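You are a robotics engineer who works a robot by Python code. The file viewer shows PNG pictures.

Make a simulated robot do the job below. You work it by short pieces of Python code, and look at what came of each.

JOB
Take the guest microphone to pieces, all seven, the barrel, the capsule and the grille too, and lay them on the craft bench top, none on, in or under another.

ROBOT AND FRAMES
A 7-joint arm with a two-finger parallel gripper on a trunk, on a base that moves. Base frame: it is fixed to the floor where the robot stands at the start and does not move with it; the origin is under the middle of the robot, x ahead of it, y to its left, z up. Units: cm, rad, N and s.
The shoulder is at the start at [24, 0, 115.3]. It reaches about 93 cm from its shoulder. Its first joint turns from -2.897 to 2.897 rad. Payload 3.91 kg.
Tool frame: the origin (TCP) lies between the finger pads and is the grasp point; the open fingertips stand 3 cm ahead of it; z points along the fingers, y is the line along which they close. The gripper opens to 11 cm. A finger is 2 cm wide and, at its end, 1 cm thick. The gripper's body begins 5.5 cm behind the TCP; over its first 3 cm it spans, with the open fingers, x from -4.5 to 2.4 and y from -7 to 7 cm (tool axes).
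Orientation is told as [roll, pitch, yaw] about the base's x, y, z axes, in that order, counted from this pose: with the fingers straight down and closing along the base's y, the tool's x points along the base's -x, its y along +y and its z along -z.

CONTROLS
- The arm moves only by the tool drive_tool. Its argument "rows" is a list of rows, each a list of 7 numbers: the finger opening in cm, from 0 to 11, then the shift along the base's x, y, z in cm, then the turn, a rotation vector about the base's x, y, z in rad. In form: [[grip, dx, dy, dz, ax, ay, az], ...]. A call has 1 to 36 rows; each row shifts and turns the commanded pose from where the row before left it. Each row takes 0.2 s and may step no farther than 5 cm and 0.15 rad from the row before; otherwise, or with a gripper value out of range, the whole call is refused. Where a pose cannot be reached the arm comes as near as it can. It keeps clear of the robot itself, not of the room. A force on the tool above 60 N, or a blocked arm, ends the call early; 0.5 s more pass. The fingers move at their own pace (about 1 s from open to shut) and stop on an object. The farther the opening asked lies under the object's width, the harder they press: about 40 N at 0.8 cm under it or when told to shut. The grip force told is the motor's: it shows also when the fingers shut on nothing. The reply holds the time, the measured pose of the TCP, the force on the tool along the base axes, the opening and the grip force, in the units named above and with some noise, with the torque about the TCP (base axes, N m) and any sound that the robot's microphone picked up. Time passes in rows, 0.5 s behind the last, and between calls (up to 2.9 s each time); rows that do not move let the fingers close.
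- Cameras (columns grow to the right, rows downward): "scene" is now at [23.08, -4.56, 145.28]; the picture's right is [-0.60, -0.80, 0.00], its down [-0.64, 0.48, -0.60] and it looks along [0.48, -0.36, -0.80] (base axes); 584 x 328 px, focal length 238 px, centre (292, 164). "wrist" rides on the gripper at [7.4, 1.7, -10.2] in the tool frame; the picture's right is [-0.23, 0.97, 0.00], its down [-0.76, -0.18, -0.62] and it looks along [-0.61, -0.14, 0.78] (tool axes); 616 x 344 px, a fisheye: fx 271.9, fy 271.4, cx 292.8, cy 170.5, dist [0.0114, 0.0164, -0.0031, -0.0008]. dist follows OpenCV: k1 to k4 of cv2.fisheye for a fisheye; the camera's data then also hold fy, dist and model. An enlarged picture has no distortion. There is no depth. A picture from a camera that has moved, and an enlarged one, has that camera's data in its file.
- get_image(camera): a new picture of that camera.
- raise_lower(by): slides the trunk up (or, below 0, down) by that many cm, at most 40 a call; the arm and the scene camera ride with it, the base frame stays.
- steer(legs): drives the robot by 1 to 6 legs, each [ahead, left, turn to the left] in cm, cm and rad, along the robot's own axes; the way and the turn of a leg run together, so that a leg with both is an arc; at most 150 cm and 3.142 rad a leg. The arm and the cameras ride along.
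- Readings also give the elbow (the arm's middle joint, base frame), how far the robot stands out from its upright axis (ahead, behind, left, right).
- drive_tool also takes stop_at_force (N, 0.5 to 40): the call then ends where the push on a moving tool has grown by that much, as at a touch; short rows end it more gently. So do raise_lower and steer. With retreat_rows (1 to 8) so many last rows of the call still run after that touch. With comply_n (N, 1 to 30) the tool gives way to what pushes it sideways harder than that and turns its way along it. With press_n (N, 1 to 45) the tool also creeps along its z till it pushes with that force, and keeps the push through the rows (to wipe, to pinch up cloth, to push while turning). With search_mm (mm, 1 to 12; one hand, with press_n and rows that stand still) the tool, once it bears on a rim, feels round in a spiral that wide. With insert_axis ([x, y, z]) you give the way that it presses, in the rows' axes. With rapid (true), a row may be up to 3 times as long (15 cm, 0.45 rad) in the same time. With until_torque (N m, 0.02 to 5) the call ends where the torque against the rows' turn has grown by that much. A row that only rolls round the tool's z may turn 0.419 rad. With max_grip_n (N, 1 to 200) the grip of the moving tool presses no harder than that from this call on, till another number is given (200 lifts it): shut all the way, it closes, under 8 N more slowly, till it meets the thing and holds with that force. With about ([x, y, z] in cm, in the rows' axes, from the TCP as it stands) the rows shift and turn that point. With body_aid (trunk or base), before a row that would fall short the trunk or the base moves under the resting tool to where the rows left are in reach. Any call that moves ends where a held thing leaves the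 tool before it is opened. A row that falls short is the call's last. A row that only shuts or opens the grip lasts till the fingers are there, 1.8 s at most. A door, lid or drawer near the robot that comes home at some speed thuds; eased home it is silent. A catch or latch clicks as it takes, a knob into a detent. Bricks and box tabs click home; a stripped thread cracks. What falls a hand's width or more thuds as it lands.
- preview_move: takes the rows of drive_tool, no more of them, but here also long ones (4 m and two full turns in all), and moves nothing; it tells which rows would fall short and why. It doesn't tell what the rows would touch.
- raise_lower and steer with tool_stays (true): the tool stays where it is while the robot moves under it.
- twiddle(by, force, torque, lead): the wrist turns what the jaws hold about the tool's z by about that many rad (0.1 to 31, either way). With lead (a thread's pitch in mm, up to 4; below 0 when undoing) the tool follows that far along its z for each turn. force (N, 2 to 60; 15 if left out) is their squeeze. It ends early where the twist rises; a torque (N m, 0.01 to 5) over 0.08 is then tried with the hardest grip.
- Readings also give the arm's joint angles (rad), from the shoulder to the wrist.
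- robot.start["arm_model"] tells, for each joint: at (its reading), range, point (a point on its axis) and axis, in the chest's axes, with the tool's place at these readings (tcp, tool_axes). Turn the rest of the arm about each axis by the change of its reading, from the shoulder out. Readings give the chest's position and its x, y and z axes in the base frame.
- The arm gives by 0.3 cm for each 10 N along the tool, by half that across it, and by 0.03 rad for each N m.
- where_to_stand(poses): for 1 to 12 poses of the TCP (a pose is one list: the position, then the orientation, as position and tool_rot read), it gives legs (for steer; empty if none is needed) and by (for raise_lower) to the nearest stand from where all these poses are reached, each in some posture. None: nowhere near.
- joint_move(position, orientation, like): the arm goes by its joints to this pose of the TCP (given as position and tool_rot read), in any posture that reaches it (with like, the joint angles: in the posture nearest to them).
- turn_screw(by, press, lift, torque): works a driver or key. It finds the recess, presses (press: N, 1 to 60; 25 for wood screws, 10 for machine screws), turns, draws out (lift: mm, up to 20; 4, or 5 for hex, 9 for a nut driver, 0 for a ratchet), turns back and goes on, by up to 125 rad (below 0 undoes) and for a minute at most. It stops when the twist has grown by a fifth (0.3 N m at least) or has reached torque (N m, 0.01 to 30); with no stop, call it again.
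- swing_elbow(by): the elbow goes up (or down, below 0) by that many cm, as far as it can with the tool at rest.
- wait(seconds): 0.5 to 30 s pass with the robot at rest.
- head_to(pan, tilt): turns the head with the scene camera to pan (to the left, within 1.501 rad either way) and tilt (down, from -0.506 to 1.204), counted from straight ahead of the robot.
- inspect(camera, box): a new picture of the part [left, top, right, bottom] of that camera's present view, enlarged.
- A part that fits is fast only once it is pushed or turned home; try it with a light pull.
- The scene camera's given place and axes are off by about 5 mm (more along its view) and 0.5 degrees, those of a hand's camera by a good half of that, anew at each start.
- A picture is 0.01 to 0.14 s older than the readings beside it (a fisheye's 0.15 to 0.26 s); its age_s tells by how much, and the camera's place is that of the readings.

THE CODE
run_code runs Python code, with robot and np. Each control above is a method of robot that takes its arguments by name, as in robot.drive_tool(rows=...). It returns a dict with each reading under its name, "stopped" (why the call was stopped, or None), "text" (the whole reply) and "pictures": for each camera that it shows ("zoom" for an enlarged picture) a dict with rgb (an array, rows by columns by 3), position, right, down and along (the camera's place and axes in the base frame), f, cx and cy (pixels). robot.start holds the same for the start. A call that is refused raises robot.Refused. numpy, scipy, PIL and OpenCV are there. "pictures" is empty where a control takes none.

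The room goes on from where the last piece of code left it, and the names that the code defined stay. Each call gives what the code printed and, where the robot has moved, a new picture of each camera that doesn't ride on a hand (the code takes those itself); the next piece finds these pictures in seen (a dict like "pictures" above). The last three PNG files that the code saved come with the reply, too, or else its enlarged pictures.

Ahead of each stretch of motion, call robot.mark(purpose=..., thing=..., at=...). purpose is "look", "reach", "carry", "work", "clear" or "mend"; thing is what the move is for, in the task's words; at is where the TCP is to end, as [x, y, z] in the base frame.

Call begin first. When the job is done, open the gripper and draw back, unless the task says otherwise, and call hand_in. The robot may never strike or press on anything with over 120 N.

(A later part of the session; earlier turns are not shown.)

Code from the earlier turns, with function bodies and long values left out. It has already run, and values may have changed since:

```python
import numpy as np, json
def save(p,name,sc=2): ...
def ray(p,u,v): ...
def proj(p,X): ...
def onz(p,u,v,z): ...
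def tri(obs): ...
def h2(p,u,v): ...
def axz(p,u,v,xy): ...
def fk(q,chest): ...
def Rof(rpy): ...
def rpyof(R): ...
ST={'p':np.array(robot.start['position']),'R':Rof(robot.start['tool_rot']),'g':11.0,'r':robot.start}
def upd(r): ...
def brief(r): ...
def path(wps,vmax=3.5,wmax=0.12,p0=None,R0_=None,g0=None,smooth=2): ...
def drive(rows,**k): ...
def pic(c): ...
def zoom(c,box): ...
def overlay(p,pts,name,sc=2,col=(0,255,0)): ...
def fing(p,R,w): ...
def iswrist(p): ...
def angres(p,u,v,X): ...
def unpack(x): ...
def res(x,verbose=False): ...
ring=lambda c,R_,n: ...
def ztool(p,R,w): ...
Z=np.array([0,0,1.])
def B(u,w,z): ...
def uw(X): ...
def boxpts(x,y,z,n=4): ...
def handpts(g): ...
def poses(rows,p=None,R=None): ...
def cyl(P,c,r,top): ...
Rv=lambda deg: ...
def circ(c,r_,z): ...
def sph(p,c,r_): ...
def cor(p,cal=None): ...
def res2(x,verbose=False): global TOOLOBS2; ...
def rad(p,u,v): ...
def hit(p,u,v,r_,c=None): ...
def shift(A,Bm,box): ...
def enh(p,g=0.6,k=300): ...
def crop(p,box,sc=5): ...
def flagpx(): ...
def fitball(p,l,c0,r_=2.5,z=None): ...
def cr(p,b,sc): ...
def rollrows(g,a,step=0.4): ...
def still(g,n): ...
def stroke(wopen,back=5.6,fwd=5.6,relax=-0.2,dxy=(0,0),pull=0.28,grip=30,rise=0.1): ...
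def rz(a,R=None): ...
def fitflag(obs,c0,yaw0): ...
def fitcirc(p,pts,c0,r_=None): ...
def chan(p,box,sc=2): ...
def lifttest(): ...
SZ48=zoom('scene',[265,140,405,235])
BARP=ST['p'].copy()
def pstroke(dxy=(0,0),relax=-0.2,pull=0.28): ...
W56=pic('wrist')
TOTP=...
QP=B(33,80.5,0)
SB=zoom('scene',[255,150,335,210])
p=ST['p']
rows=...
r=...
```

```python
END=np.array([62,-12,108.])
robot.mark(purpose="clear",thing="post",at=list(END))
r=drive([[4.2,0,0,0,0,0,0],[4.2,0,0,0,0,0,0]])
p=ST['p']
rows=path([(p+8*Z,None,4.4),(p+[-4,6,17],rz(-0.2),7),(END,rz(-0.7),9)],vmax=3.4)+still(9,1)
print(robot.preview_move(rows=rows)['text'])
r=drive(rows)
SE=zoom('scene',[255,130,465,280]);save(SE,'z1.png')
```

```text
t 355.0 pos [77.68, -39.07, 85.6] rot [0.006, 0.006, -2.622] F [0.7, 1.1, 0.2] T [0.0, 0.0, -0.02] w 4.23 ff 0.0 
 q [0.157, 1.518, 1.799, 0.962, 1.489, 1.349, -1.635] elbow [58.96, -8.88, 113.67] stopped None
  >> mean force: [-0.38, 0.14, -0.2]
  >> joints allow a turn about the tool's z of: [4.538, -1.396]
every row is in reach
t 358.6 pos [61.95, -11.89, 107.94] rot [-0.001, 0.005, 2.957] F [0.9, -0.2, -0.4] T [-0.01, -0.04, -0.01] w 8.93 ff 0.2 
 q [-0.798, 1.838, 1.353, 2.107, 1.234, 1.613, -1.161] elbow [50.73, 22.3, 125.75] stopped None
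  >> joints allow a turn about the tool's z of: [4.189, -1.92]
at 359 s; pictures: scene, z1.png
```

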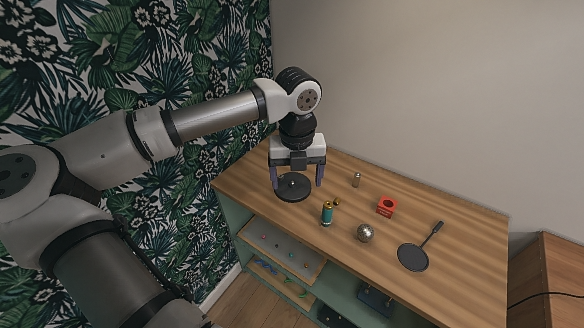

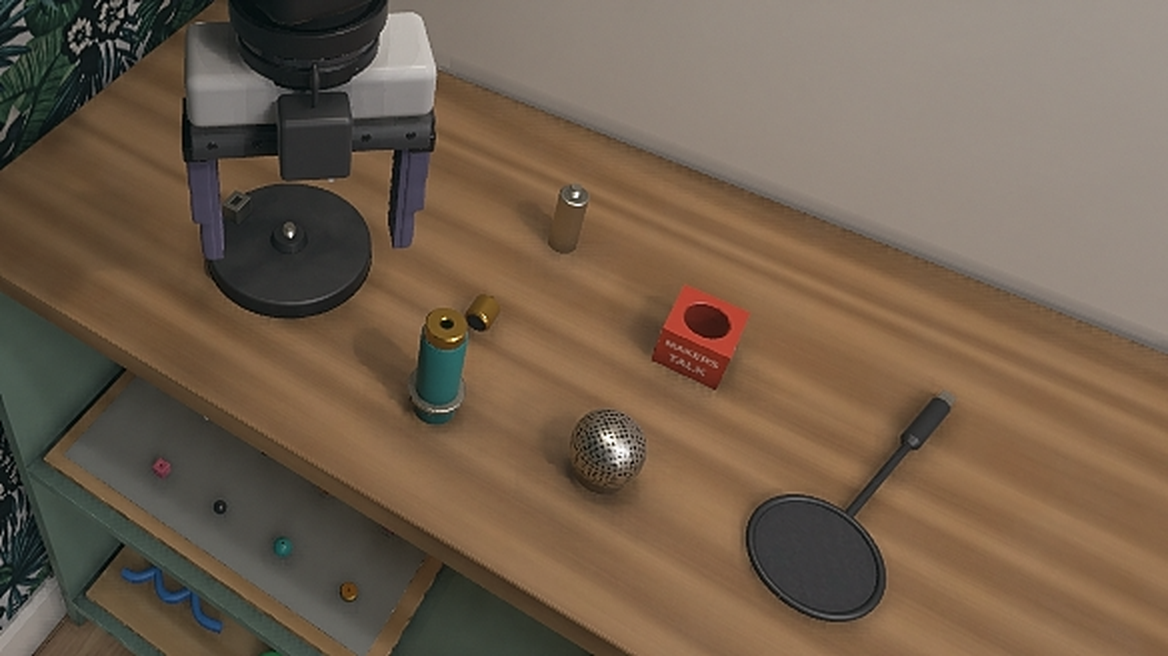

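```python
robot.wait(seconds=2)
SF=zoom('scene',[255,130,465,280])
for nm,bx_ in (('capsule',(470,292,502,334)),('post',(546,180,594,256)),('barrel',(408,304,470,428)),('grille',(566,404,650,496))): print(nm,shift(SE,SF,bx_))
pts={'base':(290,250,82.1),'post':(563,243,80),'barrel':(434,412,80),'capsule':(483,313,81),'flag':(708,321,83.9),'grille':(608,448,82.8),'pop filter':(816,557,80.3)}
for k,(u,v,z) in pts.items(): print(k,uw(onz(*h2(cor(SF),u,v),z)).round(1))
print('capsule earlier',uw(onz(*h2(cor(SZ48),598,414),81)).round(1))
```

```text
capsule (np.float64(0.25), np.float64(0.0), 0.991)
post (np.float64(0.0), np.float64(0.0), 0.995)
barrel (np.float64(0.0), np.float64(0.0), 0.995)
grille (np.float64(0.0), np.float64(0.0), 0.998)
base [50.9 65.4 82.1]
post [33.1 80.7 80. ]
barrel [34.1 59.7 80. ]
capsule [35.  69.3 81. ]
flag [20.  75.9 83.9]
grille [22.2 62.2 82.8]
pop filter [ 8.  64.  80.3]
capsule earlier [35.1 69.3 81. ]
at 361 s; pictures: scene, 358_zoom.png
```

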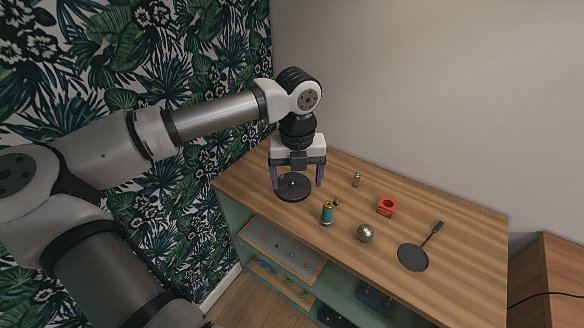

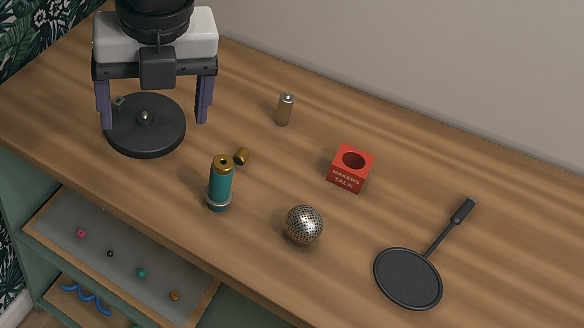

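Request:
hand_in()

```text
Handed in.
```

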